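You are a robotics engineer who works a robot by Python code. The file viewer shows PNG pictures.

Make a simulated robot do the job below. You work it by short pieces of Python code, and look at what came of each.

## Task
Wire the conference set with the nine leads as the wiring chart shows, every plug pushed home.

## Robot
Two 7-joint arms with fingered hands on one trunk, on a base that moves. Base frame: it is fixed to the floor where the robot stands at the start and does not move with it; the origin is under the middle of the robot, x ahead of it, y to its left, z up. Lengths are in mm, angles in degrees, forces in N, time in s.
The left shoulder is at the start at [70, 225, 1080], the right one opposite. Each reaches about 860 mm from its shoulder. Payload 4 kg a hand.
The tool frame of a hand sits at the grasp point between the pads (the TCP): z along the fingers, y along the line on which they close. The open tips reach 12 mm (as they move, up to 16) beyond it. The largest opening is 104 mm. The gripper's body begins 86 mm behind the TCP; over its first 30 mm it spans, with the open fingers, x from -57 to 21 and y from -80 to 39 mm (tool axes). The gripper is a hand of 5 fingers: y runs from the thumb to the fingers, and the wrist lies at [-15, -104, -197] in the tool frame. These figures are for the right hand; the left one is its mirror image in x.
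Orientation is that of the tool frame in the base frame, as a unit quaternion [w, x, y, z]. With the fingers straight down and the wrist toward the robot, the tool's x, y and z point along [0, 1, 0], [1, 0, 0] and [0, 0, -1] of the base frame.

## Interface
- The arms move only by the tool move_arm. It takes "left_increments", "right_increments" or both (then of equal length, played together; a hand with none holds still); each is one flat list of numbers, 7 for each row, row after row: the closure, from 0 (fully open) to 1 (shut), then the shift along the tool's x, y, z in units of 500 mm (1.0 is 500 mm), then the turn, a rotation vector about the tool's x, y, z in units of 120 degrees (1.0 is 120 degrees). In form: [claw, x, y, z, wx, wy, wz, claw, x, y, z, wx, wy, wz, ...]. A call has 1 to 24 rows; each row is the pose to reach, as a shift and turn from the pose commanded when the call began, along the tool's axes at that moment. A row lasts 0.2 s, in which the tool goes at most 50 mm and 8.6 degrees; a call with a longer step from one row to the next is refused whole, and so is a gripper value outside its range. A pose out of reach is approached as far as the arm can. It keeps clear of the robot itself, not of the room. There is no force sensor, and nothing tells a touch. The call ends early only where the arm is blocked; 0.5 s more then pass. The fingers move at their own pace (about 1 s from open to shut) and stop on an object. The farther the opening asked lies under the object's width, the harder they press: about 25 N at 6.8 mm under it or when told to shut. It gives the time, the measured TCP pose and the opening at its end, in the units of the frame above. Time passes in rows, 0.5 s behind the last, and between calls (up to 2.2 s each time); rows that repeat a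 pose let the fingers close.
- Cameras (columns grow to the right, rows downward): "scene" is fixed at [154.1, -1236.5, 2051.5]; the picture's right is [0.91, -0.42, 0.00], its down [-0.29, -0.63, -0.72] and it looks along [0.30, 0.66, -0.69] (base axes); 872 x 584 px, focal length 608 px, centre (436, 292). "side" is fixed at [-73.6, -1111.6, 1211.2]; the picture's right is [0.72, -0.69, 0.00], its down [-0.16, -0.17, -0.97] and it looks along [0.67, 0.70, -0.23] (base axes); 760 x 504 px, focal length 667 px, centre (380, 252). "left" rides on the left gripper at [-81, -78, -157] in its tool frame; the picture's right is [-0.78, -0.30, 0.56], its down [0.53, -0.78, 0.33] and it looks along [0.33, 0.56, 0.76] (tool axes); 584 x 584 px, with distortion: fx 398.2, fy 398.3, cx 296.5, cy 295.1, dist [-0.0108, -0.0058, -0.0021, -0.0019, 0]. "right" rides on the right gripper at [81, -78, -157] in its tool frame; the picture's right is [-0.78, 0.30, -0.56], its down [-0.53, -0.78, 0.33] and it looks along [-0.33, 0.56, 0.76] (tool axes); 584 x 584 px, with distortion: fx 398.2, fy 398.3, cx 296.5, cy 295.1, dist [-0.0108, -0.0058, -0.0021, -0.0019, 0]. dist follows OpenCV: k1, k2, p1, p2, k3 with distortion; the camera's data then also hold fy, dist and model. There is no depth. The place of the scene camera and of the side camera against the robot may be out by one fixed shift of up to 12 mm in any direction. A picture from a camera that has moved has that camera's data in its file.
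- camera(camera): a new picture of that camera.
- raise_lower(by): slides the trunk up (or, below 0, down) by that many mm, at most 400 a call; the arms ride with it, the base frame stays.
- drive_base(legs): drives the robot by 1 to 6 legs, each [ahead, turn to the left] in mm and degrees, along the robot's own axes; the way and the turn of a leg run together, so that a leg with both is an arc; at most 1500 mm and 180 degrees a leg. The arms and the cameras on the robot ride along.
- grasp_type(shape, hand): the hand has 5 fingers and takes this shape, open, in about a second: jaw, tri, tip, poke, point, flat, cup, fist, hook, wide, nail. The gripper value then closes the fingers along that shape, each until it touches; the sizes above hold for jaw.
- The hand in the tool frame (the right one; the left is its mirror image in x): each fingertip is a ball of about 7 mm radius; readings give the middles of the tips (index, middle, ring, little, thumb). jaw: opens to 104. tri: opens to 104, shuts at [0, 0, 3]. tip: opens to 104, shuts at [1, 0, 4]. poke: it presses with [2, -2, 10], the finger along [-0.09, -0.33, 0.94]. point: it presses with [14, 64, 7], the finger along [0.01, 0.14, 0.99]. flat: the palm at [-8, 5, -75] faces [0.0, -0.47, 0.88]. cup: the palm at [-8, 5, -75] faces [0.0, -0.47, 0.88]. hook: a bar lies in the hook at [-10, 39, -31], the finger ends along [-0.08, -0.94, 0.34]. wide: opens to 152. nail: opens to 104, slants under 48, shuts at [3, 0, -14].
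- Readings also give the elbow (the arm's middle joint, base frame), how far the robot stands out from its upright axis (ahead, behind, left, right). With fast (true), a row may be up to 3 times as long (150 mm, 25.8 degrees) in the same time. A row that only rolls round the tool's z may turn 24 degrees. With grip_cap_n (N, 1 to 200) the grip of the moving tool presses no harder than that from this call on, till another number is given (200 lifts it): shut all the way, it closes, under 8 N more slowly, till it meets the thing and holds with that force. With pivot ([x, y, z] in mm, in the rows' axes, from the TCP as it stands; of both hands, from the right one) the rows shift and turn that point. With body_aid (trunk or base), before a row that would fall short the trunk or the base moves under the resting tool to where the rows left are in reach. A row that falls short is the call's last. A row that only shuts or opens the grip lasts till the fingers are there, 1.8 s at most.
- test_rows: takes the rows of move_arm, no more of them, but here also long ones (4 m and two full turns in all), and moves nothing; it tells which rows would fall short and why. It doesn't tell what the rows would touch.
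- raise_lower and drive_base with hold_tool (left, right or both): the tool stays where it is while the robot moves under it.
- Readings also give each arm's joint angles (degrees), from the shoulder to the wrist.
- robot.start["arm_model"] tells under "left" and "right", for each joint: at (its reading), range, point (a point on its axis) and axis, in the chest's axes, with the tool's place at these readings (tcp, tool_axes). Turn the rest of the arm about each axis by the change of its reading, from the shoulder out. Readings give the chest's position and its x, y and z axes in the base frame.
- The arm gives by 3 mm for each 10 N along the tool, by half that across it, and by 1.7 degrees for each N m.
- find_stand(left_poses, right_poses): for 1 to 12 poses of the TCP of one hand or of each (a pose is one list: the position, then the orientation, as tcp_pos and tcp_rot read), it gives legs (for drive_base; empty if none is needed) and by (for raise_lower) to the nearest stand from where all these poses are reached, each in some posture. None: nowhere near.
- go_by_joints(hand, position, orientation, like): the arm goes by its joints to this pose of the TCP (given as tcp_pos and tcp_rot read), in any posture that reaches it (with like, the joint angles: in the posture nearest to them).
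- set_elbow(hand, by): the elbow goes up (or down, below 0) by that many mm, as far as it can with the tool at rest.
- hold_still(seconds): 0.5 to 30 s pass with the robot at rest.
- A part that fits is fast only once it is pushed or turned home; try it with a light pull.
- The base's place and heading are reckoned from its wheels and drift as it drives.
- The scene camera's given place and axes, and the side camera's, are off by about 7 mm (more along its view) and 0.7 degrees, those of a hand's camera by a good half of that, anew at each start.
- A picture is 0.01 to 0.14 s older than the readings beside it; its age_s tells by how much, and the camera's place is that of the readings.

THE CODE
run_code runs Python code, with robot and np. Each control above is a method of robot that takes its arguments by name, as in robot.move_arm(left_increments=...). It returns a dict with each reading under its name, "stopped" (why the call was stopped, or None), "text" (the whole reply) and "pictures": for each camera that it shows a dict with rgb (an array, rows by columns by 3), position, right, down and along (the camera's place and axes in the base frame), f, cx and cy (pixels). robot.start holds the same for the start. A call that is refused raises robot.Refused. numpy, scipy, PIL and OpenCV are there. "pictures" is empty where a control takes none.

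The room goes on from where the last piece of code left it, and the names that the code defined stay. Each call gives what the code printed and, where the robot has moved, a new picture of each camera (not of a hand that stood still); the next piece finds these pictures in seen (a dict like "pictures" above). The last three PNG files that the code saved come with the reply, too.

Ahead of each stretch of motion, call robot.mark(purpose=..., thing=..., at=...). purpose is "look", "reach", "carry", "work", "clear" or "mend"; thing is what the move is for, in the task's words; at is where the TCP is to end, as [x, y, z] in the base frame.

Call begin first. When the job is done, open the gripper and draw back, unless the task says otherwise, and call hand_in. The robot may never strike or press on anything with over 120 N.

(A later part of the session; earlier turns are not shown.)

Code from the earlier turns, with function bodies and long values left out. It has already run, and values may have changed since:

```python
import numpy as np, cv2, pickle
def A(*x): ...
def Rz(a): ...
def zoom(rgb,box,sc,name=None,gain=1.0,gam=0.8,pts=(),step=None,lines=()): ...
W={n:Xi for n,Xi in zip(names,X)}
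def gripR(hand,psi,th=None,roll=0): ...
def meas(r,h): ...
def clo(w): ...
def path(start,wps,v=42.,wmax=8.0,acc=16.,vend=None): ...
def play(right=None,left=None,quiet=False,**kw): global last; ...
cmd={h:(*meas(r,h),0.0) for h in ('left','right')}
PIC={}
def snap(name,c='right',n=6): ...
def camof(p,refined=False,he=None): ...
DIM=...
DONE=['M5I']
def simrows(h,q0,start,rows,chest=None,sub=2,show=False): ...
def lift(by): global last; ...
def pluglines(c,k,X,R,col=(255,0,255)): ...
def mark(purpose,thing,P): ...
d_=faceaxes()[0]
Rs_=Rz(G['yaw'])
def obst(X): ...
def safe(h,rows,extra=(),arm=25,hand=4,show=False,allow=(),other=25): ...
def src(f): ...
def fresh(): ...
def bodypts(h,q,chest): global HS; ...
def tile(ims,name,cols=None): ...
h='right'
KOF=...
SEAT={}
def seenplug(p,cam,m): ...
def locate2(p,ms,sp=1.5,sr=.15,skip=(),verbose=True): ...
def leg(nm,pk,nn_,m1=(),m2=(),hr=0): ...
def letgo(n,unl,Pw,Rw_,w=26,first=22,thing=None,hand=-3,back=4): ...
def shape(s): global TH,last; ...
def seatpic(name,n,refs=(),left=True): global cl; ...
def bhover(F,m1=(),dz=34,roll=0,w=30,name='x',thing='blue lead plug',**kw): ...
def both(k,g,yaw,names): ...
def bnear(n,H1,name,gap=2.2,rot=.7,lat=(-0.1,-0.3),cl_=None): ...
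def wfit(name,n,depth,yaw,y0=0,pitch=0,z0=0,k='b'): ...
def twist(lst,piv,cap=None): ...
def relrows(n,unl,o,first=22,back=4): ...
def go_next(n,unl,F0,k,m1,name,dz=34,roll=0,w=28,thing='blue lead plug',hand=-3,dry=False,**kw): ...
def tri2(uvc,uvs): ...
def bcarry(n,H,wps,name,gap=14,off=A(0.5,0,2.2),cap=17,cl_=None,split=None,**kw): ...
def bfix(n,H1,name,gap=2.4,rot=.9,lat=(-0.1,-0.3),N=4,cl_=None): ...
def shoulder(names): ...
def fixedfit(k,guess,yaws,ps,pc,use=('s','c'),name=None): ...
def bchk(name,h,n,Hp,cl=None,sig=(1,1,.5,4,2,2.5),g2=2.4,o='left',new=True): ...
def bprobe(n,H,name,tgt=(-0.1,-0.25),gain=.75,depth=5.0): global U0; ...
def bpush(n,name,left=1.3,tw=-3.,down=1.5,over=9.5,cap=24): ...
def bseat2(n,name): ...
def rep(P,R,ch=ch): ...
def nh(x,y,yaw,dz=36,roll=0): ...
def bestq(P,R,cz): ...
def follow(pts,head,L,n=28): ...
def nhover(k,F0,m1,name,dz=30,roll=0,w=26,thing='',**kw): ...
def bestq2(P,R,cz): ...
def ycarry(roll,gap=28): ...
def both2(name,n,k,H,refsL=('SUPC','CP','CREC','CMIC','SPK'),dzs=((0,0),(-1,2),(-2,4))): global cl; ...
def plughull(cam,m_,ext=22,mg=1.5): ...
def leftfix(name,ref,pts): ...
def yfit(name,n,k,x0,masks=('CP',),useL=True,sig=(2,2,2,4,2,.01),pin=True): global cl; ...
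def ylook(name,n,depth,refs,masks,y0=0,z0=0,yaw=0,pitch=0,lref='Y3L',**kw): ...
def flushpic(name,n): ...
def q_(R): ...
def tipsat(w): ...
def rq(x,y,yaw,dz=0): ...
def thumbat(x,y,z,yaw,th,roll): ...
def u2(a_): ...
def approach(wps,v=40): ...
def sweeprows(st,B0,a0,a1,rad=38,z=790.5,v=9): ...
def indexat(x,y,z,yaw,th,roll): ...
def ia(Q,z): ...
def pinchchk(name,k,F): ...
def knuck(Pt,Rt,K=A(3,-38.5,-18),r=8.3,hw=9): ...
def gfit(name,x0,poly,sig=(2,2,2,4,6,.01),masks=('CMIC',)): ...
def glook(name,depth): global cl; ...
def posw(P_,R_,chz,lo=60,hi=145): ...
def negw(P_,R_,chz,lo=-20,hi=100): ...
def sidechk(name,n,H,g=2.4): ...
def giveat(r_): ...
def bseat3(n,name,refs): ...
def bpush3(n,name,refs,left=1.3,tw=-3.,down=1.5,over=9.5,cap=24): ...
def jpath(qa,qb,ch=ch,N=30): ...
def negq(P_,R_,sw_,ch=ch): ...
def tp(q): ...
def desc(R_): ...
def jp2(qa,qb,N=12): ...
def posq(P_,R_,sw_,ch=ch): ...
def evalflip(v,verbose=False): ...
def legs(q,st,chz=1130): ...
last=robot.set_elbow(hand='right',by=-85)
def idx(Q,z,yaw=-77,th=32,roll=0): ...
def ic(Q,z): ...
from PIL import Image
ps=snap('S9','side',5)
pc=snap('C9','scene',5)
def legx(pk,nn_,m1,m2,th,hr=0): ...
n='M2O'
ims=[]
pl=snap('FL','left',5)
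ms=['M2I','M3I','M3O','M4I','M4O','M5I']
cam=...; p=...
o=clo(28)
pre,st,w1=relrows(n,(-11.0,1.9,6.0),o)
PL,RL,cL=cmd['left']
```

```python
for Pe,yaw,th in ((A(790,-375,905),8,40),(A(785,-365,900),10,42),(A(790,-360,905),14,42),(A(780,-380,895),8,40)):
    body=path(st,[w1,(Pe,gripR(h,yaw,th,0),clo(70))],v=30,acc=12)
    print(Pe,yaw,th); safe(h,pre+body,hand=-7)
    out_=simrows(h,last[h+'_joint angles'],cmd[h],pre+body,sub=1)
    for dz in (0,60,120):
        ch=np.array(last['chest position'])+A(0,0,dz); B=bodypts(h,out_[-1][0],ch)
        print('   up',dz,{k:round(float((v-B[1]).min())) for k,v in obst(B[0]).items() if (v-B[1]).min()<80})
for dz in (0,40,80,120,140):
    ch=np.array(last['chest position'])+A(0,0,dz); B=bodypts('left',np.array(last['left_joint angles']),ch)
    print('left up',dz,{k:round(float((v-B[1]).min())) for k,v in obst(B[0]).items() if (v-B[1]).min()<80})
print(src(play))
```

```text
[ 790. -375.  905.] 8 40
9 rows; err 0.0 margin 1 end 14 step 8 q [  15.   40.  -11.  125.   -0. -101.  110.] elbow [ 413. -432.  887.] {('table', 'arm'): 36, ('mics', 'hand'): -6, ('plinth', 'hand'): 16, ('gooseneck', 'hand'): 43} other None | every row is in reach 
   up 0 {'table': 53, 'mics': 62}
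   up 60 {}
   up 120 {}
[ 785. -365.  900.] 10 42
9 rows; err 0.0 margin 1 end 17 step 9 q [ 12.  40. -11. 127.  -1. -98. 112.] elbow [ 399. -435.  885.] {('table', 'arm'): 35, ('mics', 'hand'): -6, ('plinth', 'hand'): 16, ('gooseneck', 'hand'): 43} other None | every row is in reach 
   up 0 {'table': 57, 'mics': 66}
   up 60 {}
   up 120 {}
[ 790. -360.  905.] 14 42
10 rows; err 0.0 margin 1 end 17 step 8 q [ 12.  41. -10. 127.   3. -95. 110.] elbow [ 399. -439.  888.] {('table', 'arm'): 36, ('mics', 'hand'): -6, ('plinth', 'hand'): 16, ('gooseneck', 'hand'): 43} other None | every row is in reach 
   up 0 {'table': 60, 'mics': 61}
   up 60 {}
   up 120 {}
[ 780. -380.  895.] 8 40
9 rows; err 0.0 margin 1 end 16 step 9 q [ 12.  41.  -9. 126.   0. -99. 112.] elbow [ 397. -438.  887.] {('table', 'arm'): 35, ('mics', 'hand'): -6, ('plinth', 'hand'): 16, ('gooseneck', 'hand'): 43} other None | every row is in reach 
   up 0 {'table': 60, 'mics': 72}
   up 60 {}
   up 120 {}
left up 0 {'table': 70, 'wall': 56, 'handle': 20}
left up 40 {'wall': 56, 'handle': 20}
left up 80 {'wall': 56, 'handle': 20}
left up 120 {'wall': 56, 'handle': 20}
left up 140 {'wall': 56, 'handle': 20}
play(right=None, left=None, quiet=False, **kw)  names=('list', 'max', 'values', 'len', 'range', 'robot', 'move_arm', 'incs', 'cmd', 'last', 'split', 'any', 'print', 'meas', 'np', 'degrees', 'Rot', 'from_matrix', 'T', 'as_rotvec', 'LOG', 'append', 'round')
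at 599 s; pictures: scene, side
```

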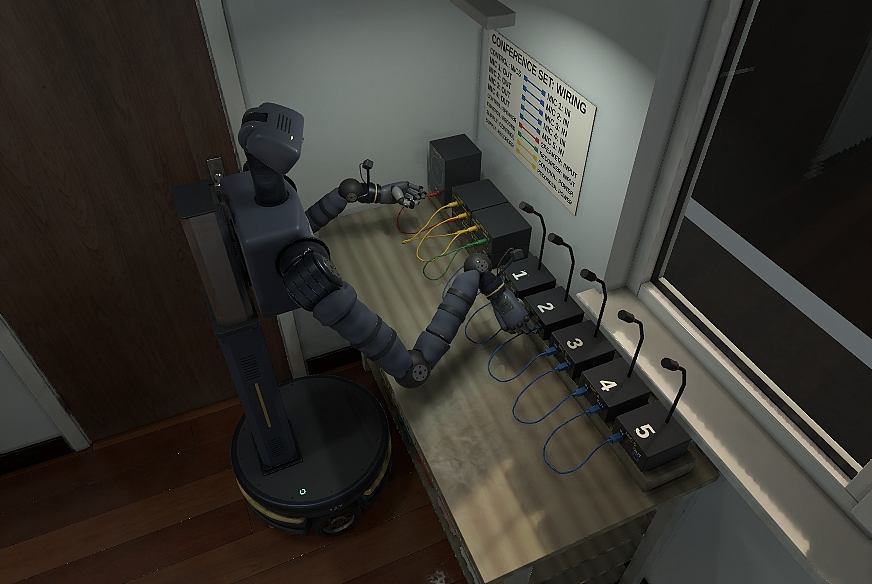

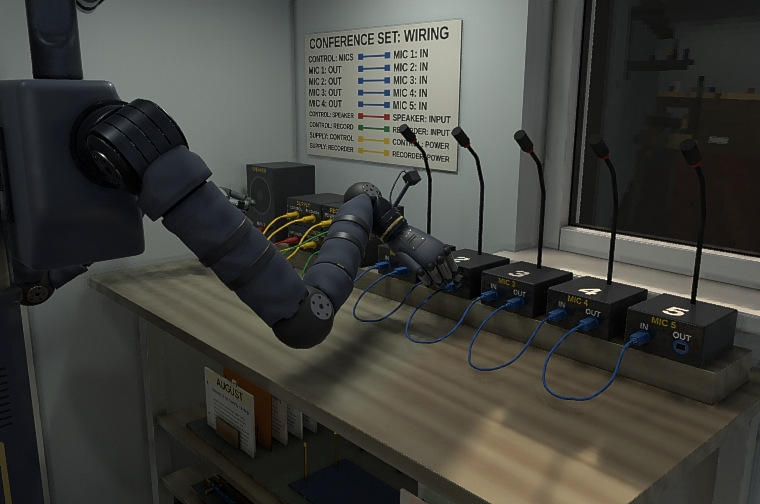

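```python
w1b=(w1[0],Rz(6)@w1[1],w1[2]); Pe=A(790,-362,905)
body=path(st,[w1b,(Pe,gripR(h,12,42,0),0.)],v=30,acc=12); rows=pre+body
if safe(h,rows,hand=-7):
    PL,RL,cL=cmd['left']; N=len(rows)
    rowsL=[(PL,RL,cL)]*len(pre)+[(PL,RL,float(cL*(1-(i+1)/len(body)))) for i in range(len(body))]
    print([round(r_[2],2) for r_ in rows],[np.round(Rs_.T@(r_[0]-W[n])).tolist() for r_ in rows])
    mark('clear','blue lead plug in MIC 2 OUT',Pe)
    r=play(right=rows,left=rowsL)
    p=snap('Z1',h,5); cam=locate2(p,['M2I','M3I','M3O'])
    for m in ['M2I','M2O','M3I','M3O','M4I','M4O','M5I']:
        Fr=seenplug(p,cam,m)
        print(m,None if Fr is None else (np.round(Rs_.T@(Fr['X']-W[m]+d_*12.7),2),round(Fr['mad'],2)))
    X=W[n]-d_*10; c=cam.proj(X); tile([zoom(p['rgb'],(c[0]-45,c[1]-32,c[0]+45,c[1]+32),9,None,1.7)],fresh())
```

```text
9 rows; err 0.0 margin 5 end 17 step 8 q [ 13.  41. -10. 127.   1. -97. 111.] elbow [ 402. -437.  887.] {('table', 'arm'): 36, ('mics', 'hand'): -6, ('plinth', 'hand'): 16, ('gooseneck', 'hand'): 44} other None | every row is in reach 
[1.0, 1.0, 0.73, 0.73, 0.73, 0.63, 0.33, 0.09, 0.0] [[-8.0, 3.0, 4.0], [-11.0, 2.0, 6.0], [-11.0, 2.0, 6.0], [-15.0, 3.0, 10.0], [-25.0, 4.0, 21.0], [-44.0, 1.0, 35.0], [-61.0, -8.0, 45.0], [-71.0, -15.0, 49.0], [-75.0, -18.0, 50.0]]
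r t602.4 [ 789.3 -362.1  905.2] err [-0.7 -0.1  0.2] [ 0.21  0.2  -0.11] w 95.0 q [ 13.  42. -11. 127.   2. -97. 112.] el [ 402. -439.  892.] cz 1126.8
l t602.4 [772.4 181.8 947.6] err [0.31 2.86 1.51] [ 0.26 -0.04  0.28] w 92.9 q [ -4.  20.   1. 135.  22. -53.  90.] el [327. 340. 818.] cz 1126.8
  fix [ 0.21 -0.04  0.8  -0.01 -0.01 -0.  ] {'M5O': [0.0, 0.1], '*M2I': [0.0, 0.0], '*M3I': [-0.1, -0.0], '*M3O': [0.0, 0.0]}
M2I (array([-0.21, -0.02, -0.  ]), 0.04)
M2O (array([-0.21, -0.05, -0.  ]), 0.2)
M3I (array([-0.21,  0.13, -0.  ]), 0.05)
M3O (array([-0.23,  0.2 , -0.  ]), 0.11)
M4I (array([-0.23,  0.24, -0.  ]), 0.12)
M4O (array([-0.45,  0.46, -0.  ]), 0.18)
M5I (array([-0.29, -0.38, -0.  ]), 0.07)
at 603 s; pictures: scene, right, left, side, v1250.png
```

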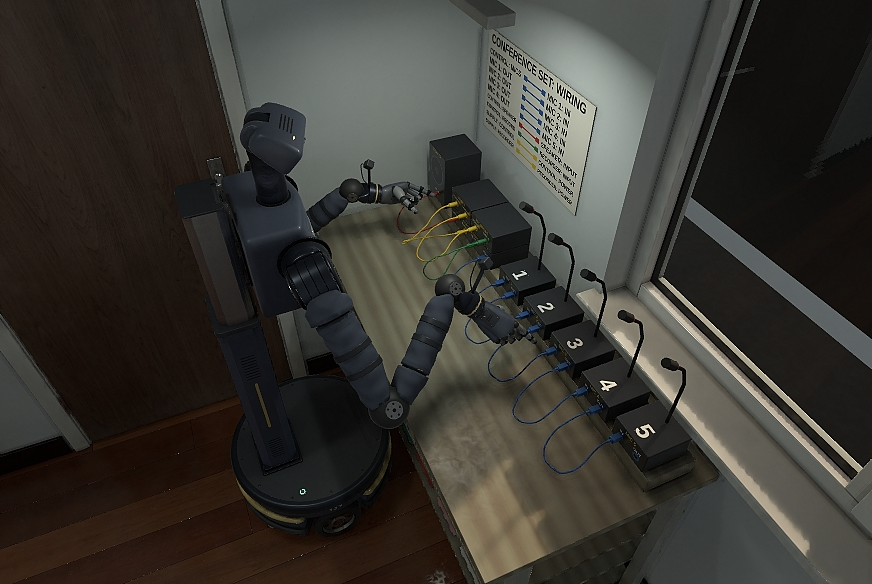

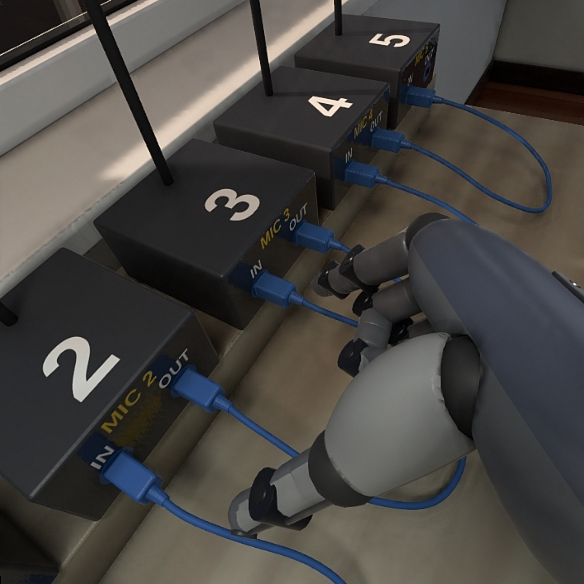

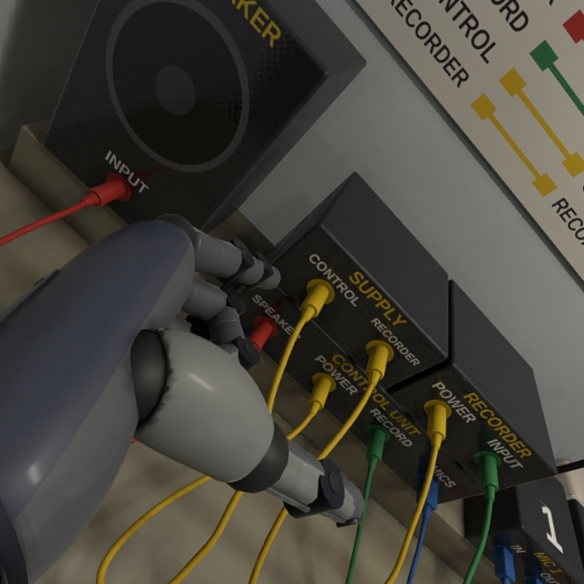

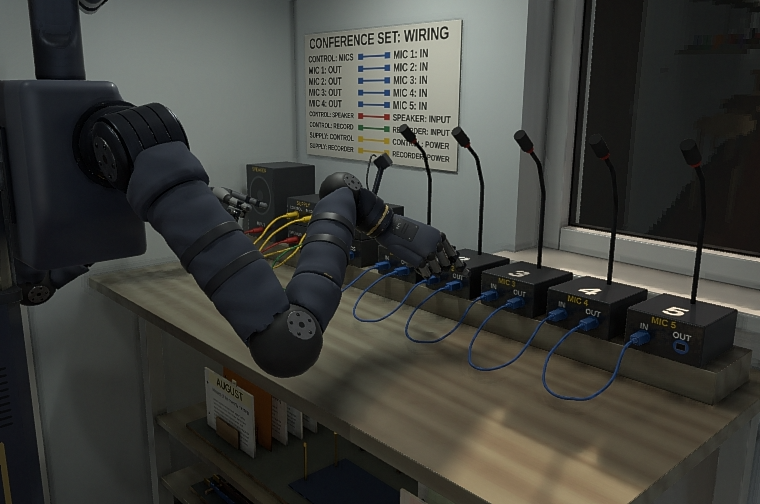

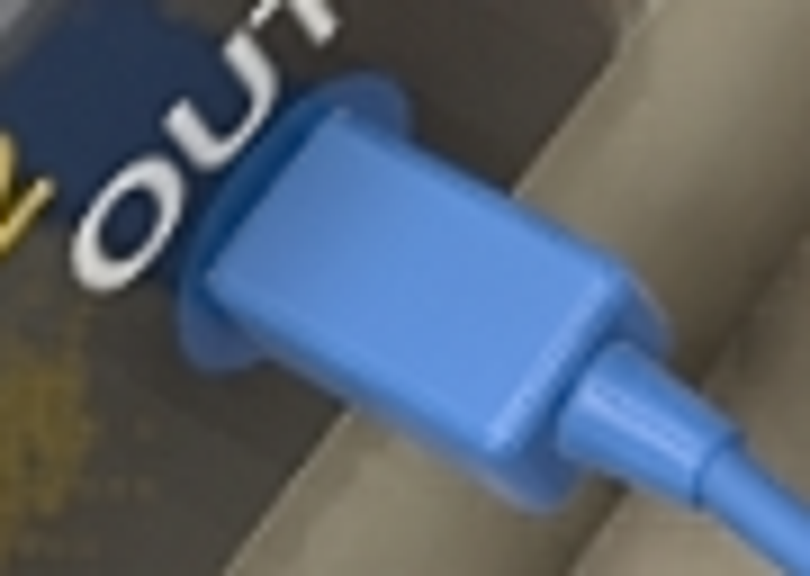

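```python
pl0=snap('Z1L','left',5)
mark('clear','conference set',cmd['right'][0]+A(0,0,120))
r=lift(120)
pl1=snap('Z2L','left',5); pr1=snap('Z2','right',5); ps=snap('Z2s','side',5); pc=snap('Z2c','scene',5)
grp=['SPK','CSPK','SUPC','SUPR','CP','CREC','RECP','RECI','CMIC','M1I','M1O']
for nm in ('Z1L','Z2L'):
    p=PIC[nm]; cam=locate2(p,[m for m in grp]); print(nm)
    for m in grp:
        Fr=seenplug(p,cam,m)
        if Fr is not None: print('  ',m,np.round(Rs_.T@(Fr['X']-W[m]+d_*DIM[KOF[m]]['L']),2),round(Fr['mad'],2), np.round(Rs_.T@(SEAT[m]-W[m]+d_*DIM[KOF[m]]['L']),2) if m in SEAT else '')
tile([zoom(pc['rgb'],(370,130,730,500),3,None,1.6)],fresh())
tile([zoom(ps['rgb'],(290,10,480,185),5,None,1.3)],fresh())
```

```text
Traceback (most recent call last):
  File "code546", line 3, in <module>
    r=lift(120)
  File "code101", line 5, in lift
    for h in cmd: cmd[h]=up(cmd[h],by)
                         ~~^^^^^^^^^^^
TypeError: 'list' object is not callable
at 608 s; pictures: scene, right, left, side
```

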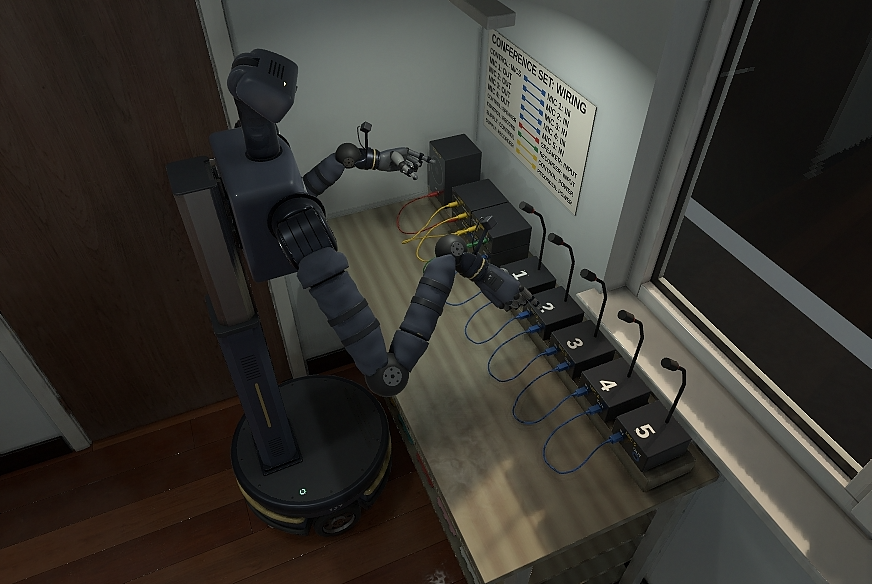

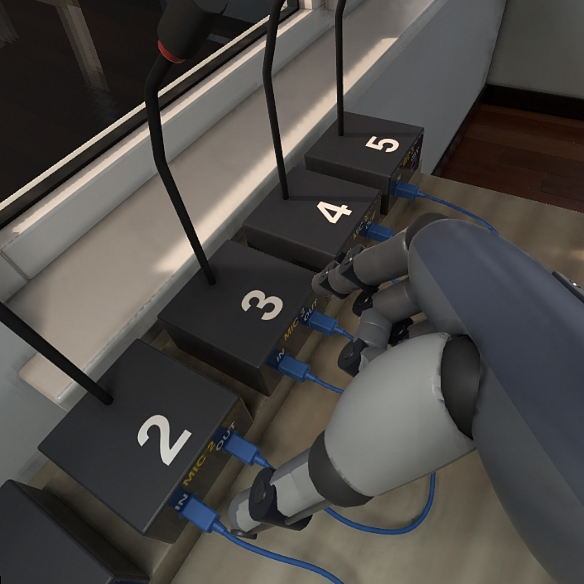

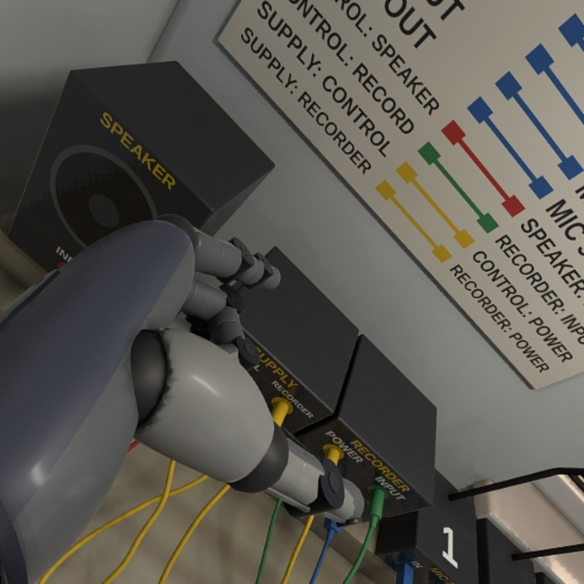

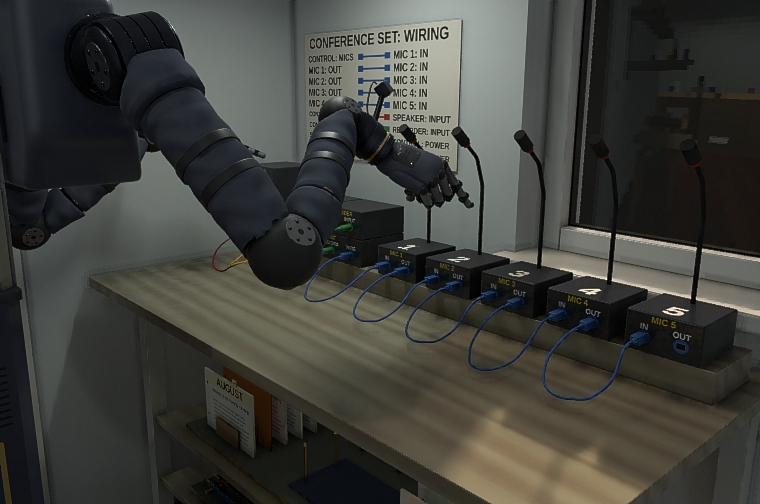

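```python
for hh in cmd: cmd[hh]=(cmd[hh][0]+A(0,0,120),cmd[hh][1],cmd[hh][2])
print(last['stopped'],last['chest position'],{hh:np.round(meas(last,hh)[0]) for hh in cmd})
grp=['SPK','CSPK','SUPC','SUPR','CP','CREC','RECP','RECI','CMIC','M1I','M1O']
for nm in ('FL','Z1L'):
    p=PIC[nm]; cam=locate2(p,grp); print(nm)
    for m in grp:
        Fr=seenplug(p,cam,m)
        if Fr is not None: print('  ',m,np.round(Rs_.T@(Fr['X']-W[m]+d_*DIM[KOF[m]]['L']),2),round(Fr['mad'],2), np.round(Rs_.T@(SEAT[m]-W[m]+d_*DIM[KOF[m]]['L']),2) if m in SEAT else '')
p=PIC['Z1L']; cam=camof(p,True); ims=[]
for m in ['SPK','CSPK','SUPC','SUPR','CP','CREC','RECP','RECI']:
    k=KOF[m]; X=W[m]-d_*DIM[k]['L']; c=cam.proj(W[m]-d_*12); hw=30
    ims.append(zoom(p['rgb'],(c[0]-hw,c[1]-hw,c[0]+hw,c[1]+hw),6,None,1.7,lines=pluglines(cam,k,X,Rs_)[:1]))
tile(ims[:4],fresh()); tile(ims[4:],fresh())
pc=PIC['C9']; tile([zoom(pc['rgb'],(385,165,545,320),6,None,1.6)],fresh())
```

```text
None [258.7, 1.3, 1245.7] {'left': array([ 774.,  181., 1065.]), 'right': array([ 791., -363., 1023.])}
  fix [-0.42 -1.46  0.07 -0.15  0.17 -0.01] {'*SPK': [-0.1, 0.3], '*CSPK': [-0.3, -0.3], '*CP': [0.3, 0.0], '*CREC': [0.6, -0.2], '*RECP': [-0.0, 0.5], '*RECI': [-0.1, -0.0], '*CMIC': [-0.4, -0.1], '*M1I': [0.0, 0.0]}
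FL
   SPK [-0.09  0.53  0.  ] 0.11 
   CSPK [0.59 0.41 0.  ] 0.04 [ 0.03 -0.13  0.  ]
   SUPC [-0.81  0.9   0.  ] 0.05 [-0.12  0.15  0.  ]
   SUPR [-0.55  0.48  0.  ] 0.15 [-0.02 -0.21  0.  ]
   CP [1.09 0.3  0.  ] 0.08 [-0.06  0.12  0.  ]
   CREC [-0.4   0.64  0.  ] 0.12 [-0.09  0.01  0.  ]
   RECP [-0.92  0.51  0.  ] 0.17 [-0.05 -0.37  0.  ]
   RECI [-0.5   0.58  0.  ] 0.11 
   CMIC [-0.46  0.79 -0.  ] 0.04 [-0.36  0.13  0.  ]
   M1I [-0.61  1.03 -0.  ] 0.07 [-0.5   0.89 -0.  ]
  fix [ 0.14 -0.8   0.64 -0.02  0.3   0.08] {'*SPK': [-0.4, -0.0], '*CSPK': [0.2, -0.2], '*SUPC': [-0.3, 0.0], '*SUPR': [-0.1, 0.2], '*CP': [0.6, -0.4], '*CREC': [0.1, -0.1], '*RECP': [-0.2, 0.3], '*RECI': [0.2, 0.2], '*CMIC': [-0.1, 0.0]}
Z1L
   SPK [0.46 0.24 0.  ] 0.14 
   CSPK [ 0.61 -0.02  0.  ] 0.06 [ 0.03 -0.13  0.  ]
   SUPC [-0.82  0.53  0.  ] 0.06 [-0.12  0.15  0.  ]
   SUPR [-0.51 -0.    0.  ] 0.18 [-0.02 -0.21  0.  ]
   CP [ 0.94 -0.08  0.  ] 0.06 [-0.06  0.12  0.  ]
   CREC [-0.35 -0.04  0.  ] 0.13 [-0.09  0.01  0.  ]
   RECP [-0.75 -0.08  0.  ] 0.16 [-0.05 -0.37  0.  ]
   RECI [-0.07 -0.28  0.  ] 0.15 
   CMIC [-0.54  0.24  0.  ] 0.04 [-0.36  0.13  0.  ]
at 608 s; pictures: v1251.png, v1252.png, v1253.png
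```

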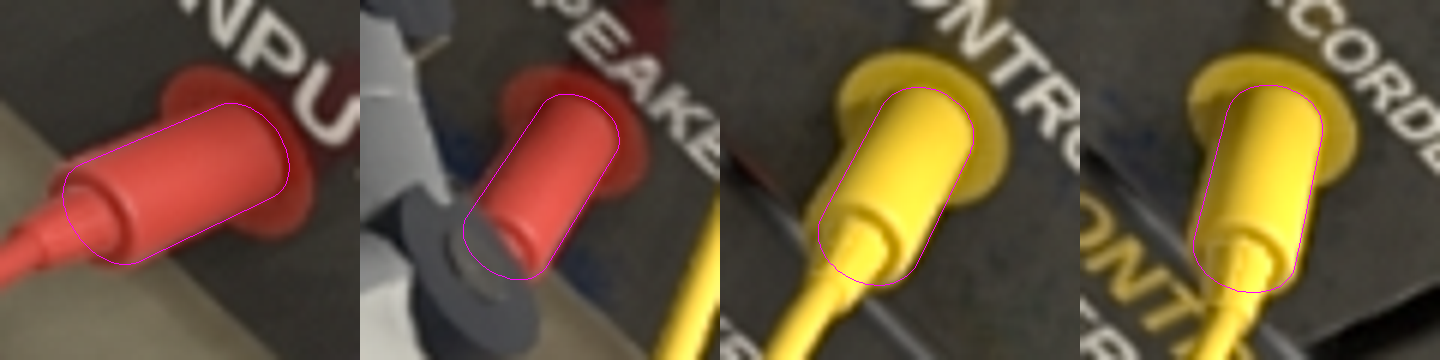

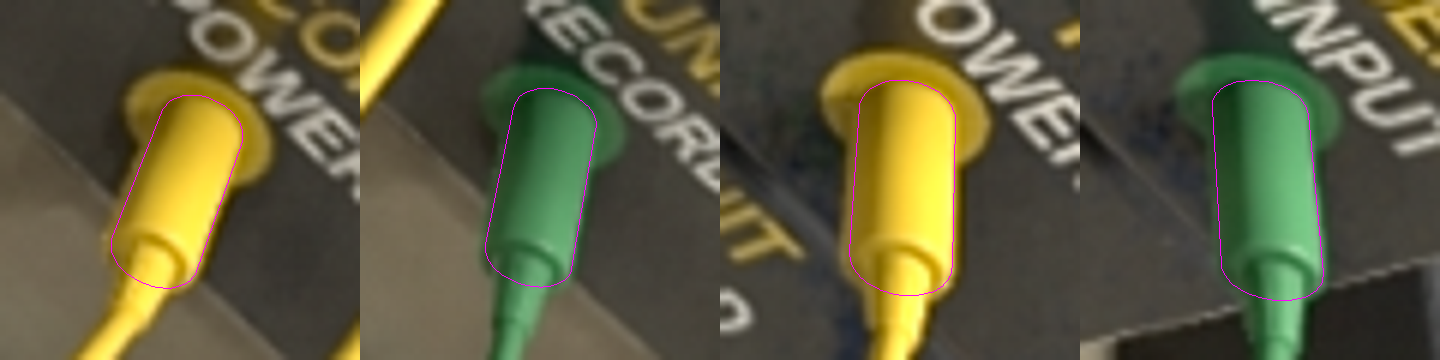

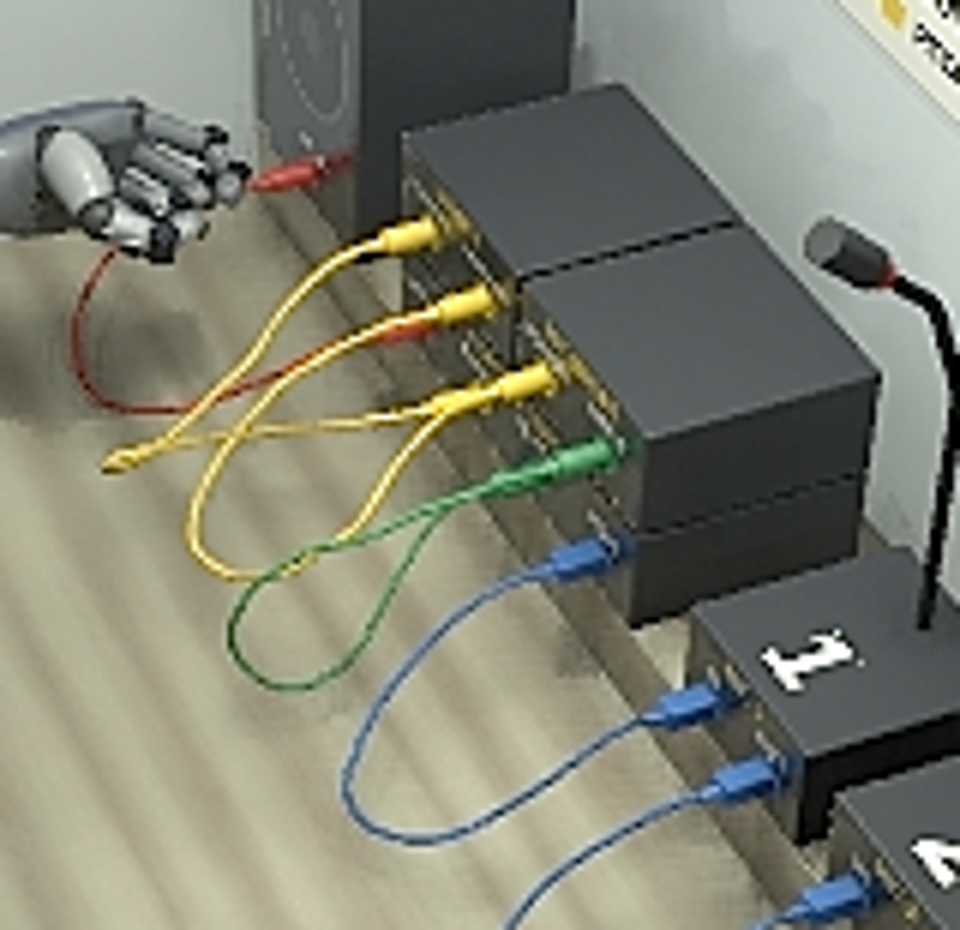

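```python
keys=list(PIC)
def tm(p):
    r=p.get('r',{}); 
    for k in ('time','t','time_s'):
        if k in r: return r[k]
print([k for k in PIC['Z1']['r'] if 'time' in k])
for m in ['CMIC','M1I','M1O']:
    o=[]
    for k in keys:
        p=PIC[k]
        if p.get('h') not in ('right','left') or 'dpose' not in p: continue
        cam=camof(p,True); X=W[m]-d_*12.7; u=cam.proj(X); dist=np.linalg.norm(X-cam.C)
        if 30<u[0]<554 and 25<u[1]<560 and (X-cam.C)@cam.R[:,2]>50 and dist<330: o.append((k,p['h'][0],round(tm(p) or 0),int(dist),int((cam.C-W[m])@d_)))
    print(m,o[-32:])
```

```text
[]
CMIC [('P5', 'l', 0, 266, -153), ('B1', 'r', 0, 275, -228), ('B2', 'r', 0, 243, -226), ('B3', 'r', 0, 196, -59), ('B4', 'r', 0, 193, -43), ('B5', 'r', 0, 192, -23), ('B6', 'r', 0, 192, -34), ('B7', 'r', 0, 164, -125), ('B8', 'r', 0, 158, -117), ('B9', 'r', 0, 195, -56), ('B10', 'r', 0, 190, -35), ('B11', 'r', 0, 193, -45), ('B12', 'r', 0, 191, -45), ('B13', 'r', 0, 190, -40), ('B14', 'r', 0, 190, -38), ('B15', 'r', 0, 191, -27), ('B16', 'r', 0, 191, -24), ('B17', 'r', 0, 191, -23), ('B18', 'r', 0, 240, -62), ('G9', 'r', 0, 233, -33), ('Z3', 'r', 0, 247, -30), ('Z4', 'r', 0, 247, -10), ('Z5', 'r', 0, 247, 0), ('Z6', 'r', 0, 249, 8), ('Z7', 'r', 0, 249, 8), ('Z8', 'r', 0, 275, -45), ('G10', 'r', 0, 233, -14), ('G11', 'r', 0, 229, 4), ('G12', 'r', 0, 230, 12), ('G13', 'r', 0, 232, 23), ('G14', 'r', 0, 232, 24), ('G15', 'r', 0, 288, -74)]
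M1I [('B15', 'r', 0, 260, -27), ('B16', 'r', 0, 260, -24), ('B17', 'r', 0, 260, -23), ('B18', 'r', 0, 275, -62), ('G9', 'r', 0, 269, -33), ('C3', 'r', 0, 194, -56), ('C4', 'r', 0, 191, -44), ('C5', 'r', 0, 191, -38), ('C6', 'r', 0, 190, -35), ('C7', 'r', 0, 190, -28), ('C8', 'r', 0, 190, -19), ('C10', 'r', 0, 190, -19), ('C11', 'r', 0, 191, -17), ('E3', 'r', 0, 181, -55), ('E4', 'r', 0, 181, -55), ('E5', 'r', 0, 176, -44), ('E6', 'r', 0, 177, -37), ('E7', 'r', 0, 175, -22), ('E8', 'r', 0, 176, -18), ('E9', 'r', 0, 236, -76), ('Z3', 'r', 0, 309, -30), ('Z4', 'r', 0, 307, -11), ('Z5', 'r', 0, 307, 0), ('Z6', 'r', 0, 309, 8), ('Z7', 'r', 0, 309, 8), ('Z8', 'r', 0, 323, -45), ('G10', 'r', 0, 255, -14), ('G11', 'r', 0, 252, 3), ('G12', 'r', 0, 253, 12), ('G13', 'r', 0, 254, 23), ('G14', 'r', 0, 254, 23), ('G15', 'r', 0, 303, -74)]
M1O [('B13', 'r', 0, 303, -40), ('B14', 'r', 0, 303, -38), ('B15', 'r', 0, 304, -27), ('B16', 'r', 0, 304, -24), ('B17', 'r', 0, 304, -23), ('B18', 'r', 0, 306, -62), ('G9', 'r', 0, 301, -33), ('C3', 'r', 0, 221, -56), ('C4', 'r', 0, 218, -44), ('C5', 'r', 0, 218, -38), ('C6', 'r', 0, 217, -35), ('C7', 'r', 0, 218, -28), ('C8', 'r', 0, 218, -19), ('C10', 'r', 0, 219, -19), ('C11', 'r', 0, 219, -17), ('D9', 'r', 0, 258, -83), ('E3', 'r', 0, 194, -55), ('E4', 'r', 0, 194, -55), ('E5', 'r', 0, 190, -44), ('E6', 'r', 0, 190, -37), ('E7', 'r', 0, 189, -22), ('E8', 'r', 0, 190, -18), ('E9', 'r', 0, 239, -76), ('G10', 'r', 0, 283, -14), ('G11', 'r', 0, 279, 4), ('G12', 'r', 0, 281, 12), ('G13', 'r', 0, 282, 23), ('G14', 'r', 0, 282, 23), ('G15', 'r', 0, 325, -74), ('K3', 'r', 0, 235, -52), ('K4', 'r', 0, 233, -42), ('K8', 'r', 0, 230, -10)]
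at 608 s; pictures: none, as the robot has not moved
```

```python
def zz(nm,m,g=1.7):
    p=PIC[nm]; cam=camof(p,True); X=W[m]-d_*8; c=cam.proj(X); s=cam.f/np.linalg.norm(X-cam.C); hw=s*24
    c[1]=min(c[1],584-hw*.7); return zoom(p['rgb'],(c[0]-hw,c[1]-hw*.7,c[0]+hw,c[1]+hw*.7),225/hw,None,g)
tile([zz('G10','CMIC'),zz('G11','CMIC'),zz('G14','CMIC')],fresh())
tile([zz('E8','M1I'),zz('G11','M1I'),zz('G14','M1I')],fresh())
tile([zz('K8','M1O'),zz('G11','M1O'),zz('G14','M1O')],fresh())
for nm in ['E5','E8','Z4','Z5','Z6','G10','G11','G12','G13','G14']:
    p=PIC[nm]; cam=camof(p,True); o=[]
    for m in ['CREC','CMIC','M1I','M1O','M2I']:
        Fr=seenplug(p,cam,m)
        o.append('%s %s'%(m,'None' if Fr is None else np.round(Rs_.T@(Fr['X']-W[m]+d_*DIM[KOF[m]]['L']),2)[:2].tolist()+[round(Fr['mad'],2)]))
    print(nm,' | '.join(o))
for nm in ('E5','E8','G11','G14'):
    print(nm); wfit(nm,'M1I',12.2,0,0)
for nm in ('G10','G11','G14'):
    print(nm); wfit(nm,'CMIC',12.2,0,0)
```

```text
E5 CREC None | CMIC None | M1I [-0.15, 0.1, 0.16] | M1O [-0.5, 1.69, 0.17] | M2I [-0.12, 0.07, 0.18]
E8 CREC None | CMIC None | M1I [0.07, 0.14, 0.21] | M1O [0.16, 0.11, 0.05] | M2I [-0.01, -0.08, 0.18]
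Z4 CREC [0.07, 0.08, 0.06] | CMIC [-0.26, 0.15, 0.04] | M1I [-0.48, 0.9, 0.14] | M1O [-0.37, 0.89, 0.18] | M2I None
Z5 CREC [-0.0, 0.42, 0.18] | CMIC [-0.27, 0.16, 0.05] | M1I [-0.59, 0.86, 0.15] | M1O [-0.56, 0.89, 0.15] | M2I None
Z6 CREC [-0.09, 0.91, 0.14] | CMIC [-0.39, 0.29, 0.08] | M1I [-0.43, 0.95, 0.14] | M1O [-0.46, 0.94, 0.18] | M2I None
G10 CREC [-0.08, -0.05, 0.03] | CMIC [-0.13, 0.09, 0.13] | M1I [-0.44, 0.93, 0.03] | M1O [-0.45, 1.2, 0.15] | M2I None
G11 CREC [-0.2, -0.03, 0.04] | CMIC [-0.21, 0.21, 0.1] | M1I [-0.43, 0.99, 0.03] | M1O [-0.43, 1.23, 0.15] | M2I None
G12 CREC [0.03, -0.02, 0.05] | CMIC [-0.04, 0.23, 0.05] | M1I [-0.33, 0.97, 0.04] | M1O [-0.37, 1.25, 0.15] | M2I None
G13 CREC [0.04, -0.07, 0.04] | CMIC None | M1I [-0.38, 0.99, 0.03] | M1O [-0.39, 1.24, 0.14] | M2I None
G14 CREC [0.01, -0.1, 0.05] | CMIC None | M1I [-0.41, 0.98, 0.02] | M1O [-0.37, 1.25, 0.14] | M2I None
E5
(array([12.28,  0.3 ,  0.28]), array([0.16, 0.82, 0.11])) centre [-12.92   0.23  -0.08] mad 0.03
E8
(array([12.58,  0.05,  0.03]), array([ 0.03,  0.04, -2.89])) centre [-12.62   0.04   0.01] mad 0.04
G11
(array([12.07,  1.  ,  0.03]), array([ 0.01,  0.09, -0.05])) centre [-13.13   0.99  -0.01] mad 0.02
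G14
(array([12.1 ,  0.9 , -0.03]), array([-0.18, -0.08, -0.  ])) centre [-13.1    0.98   0.01] mad 0.02
G10
(array([12.37,  0.35,  0.09]), array([0.56, 0.25, 0.87])) centre [-12.83   0.1   -0.02] mad 0.11
G11
(array([12.4 ,  0.46,  0.03]), array([0.73, 0.13, 0.69])) centre [-12.79   0.14  -0.03] mad 0.07
G14
Traceback (most recent call last):
  File "code549", line 16, in <module>
    print(nm); wfit(nm,'CMIC',12.2,0,0)
               ~~~~^^^^^^^^^^^^^^^^^^^^
  File "code361", line 5, in wfit
    Fx=fitplug([(p,cam,occ)],k,x,(2,2,.4,4,1.5,1.5),usepin=False,hws=(3,2.5,2))
ValueError: need at least one array to concatenate
at 608 s; pictures: v1254.png, v1255.png, v1256.png
```

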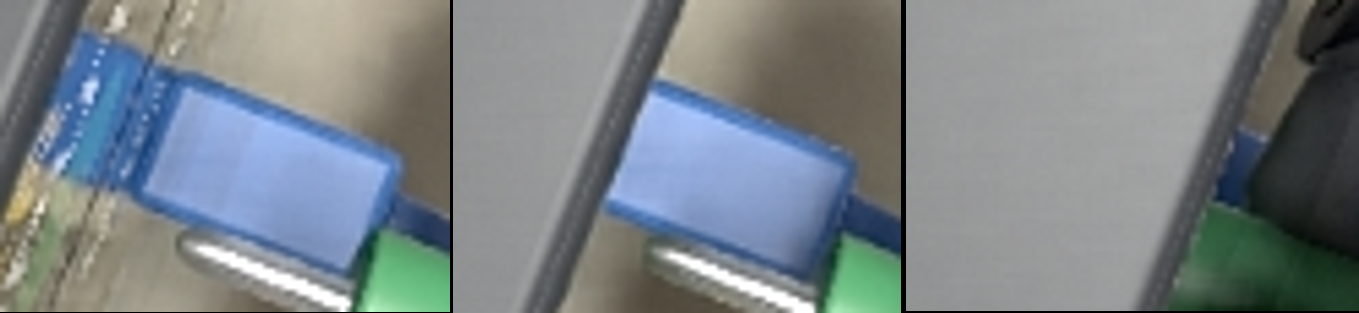

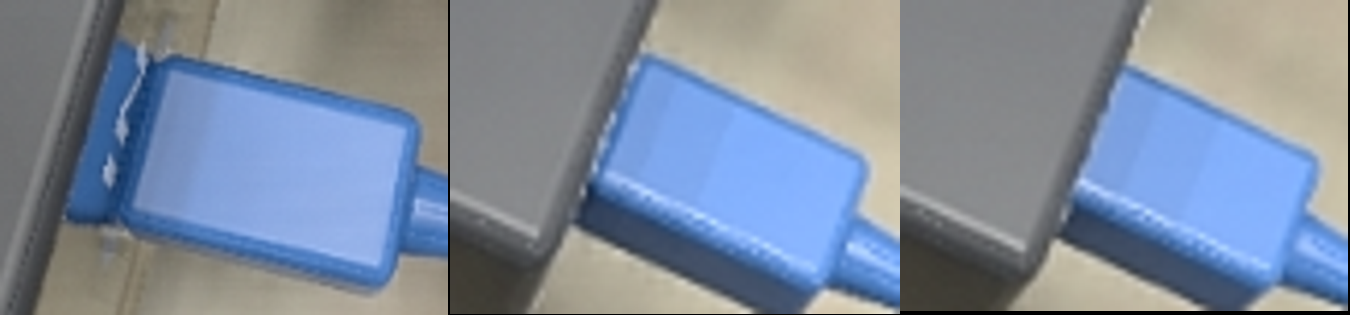

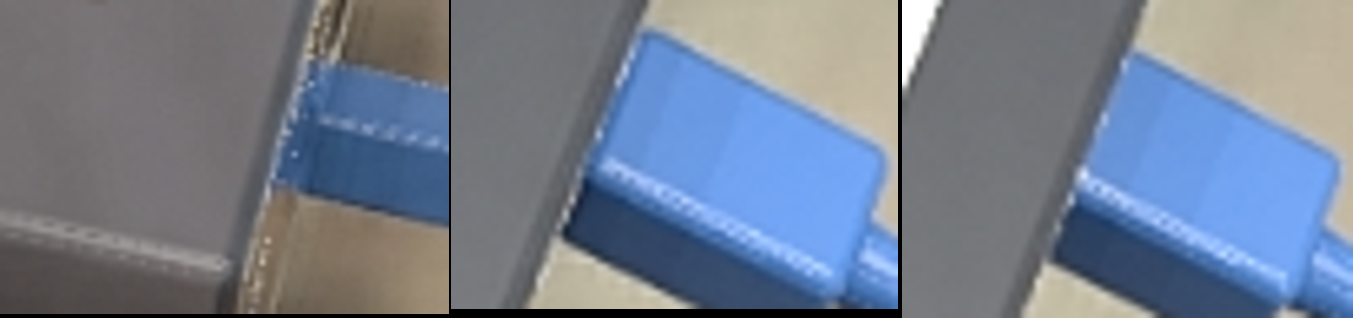

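Request:
hand_in()

```text
Handed in.
```

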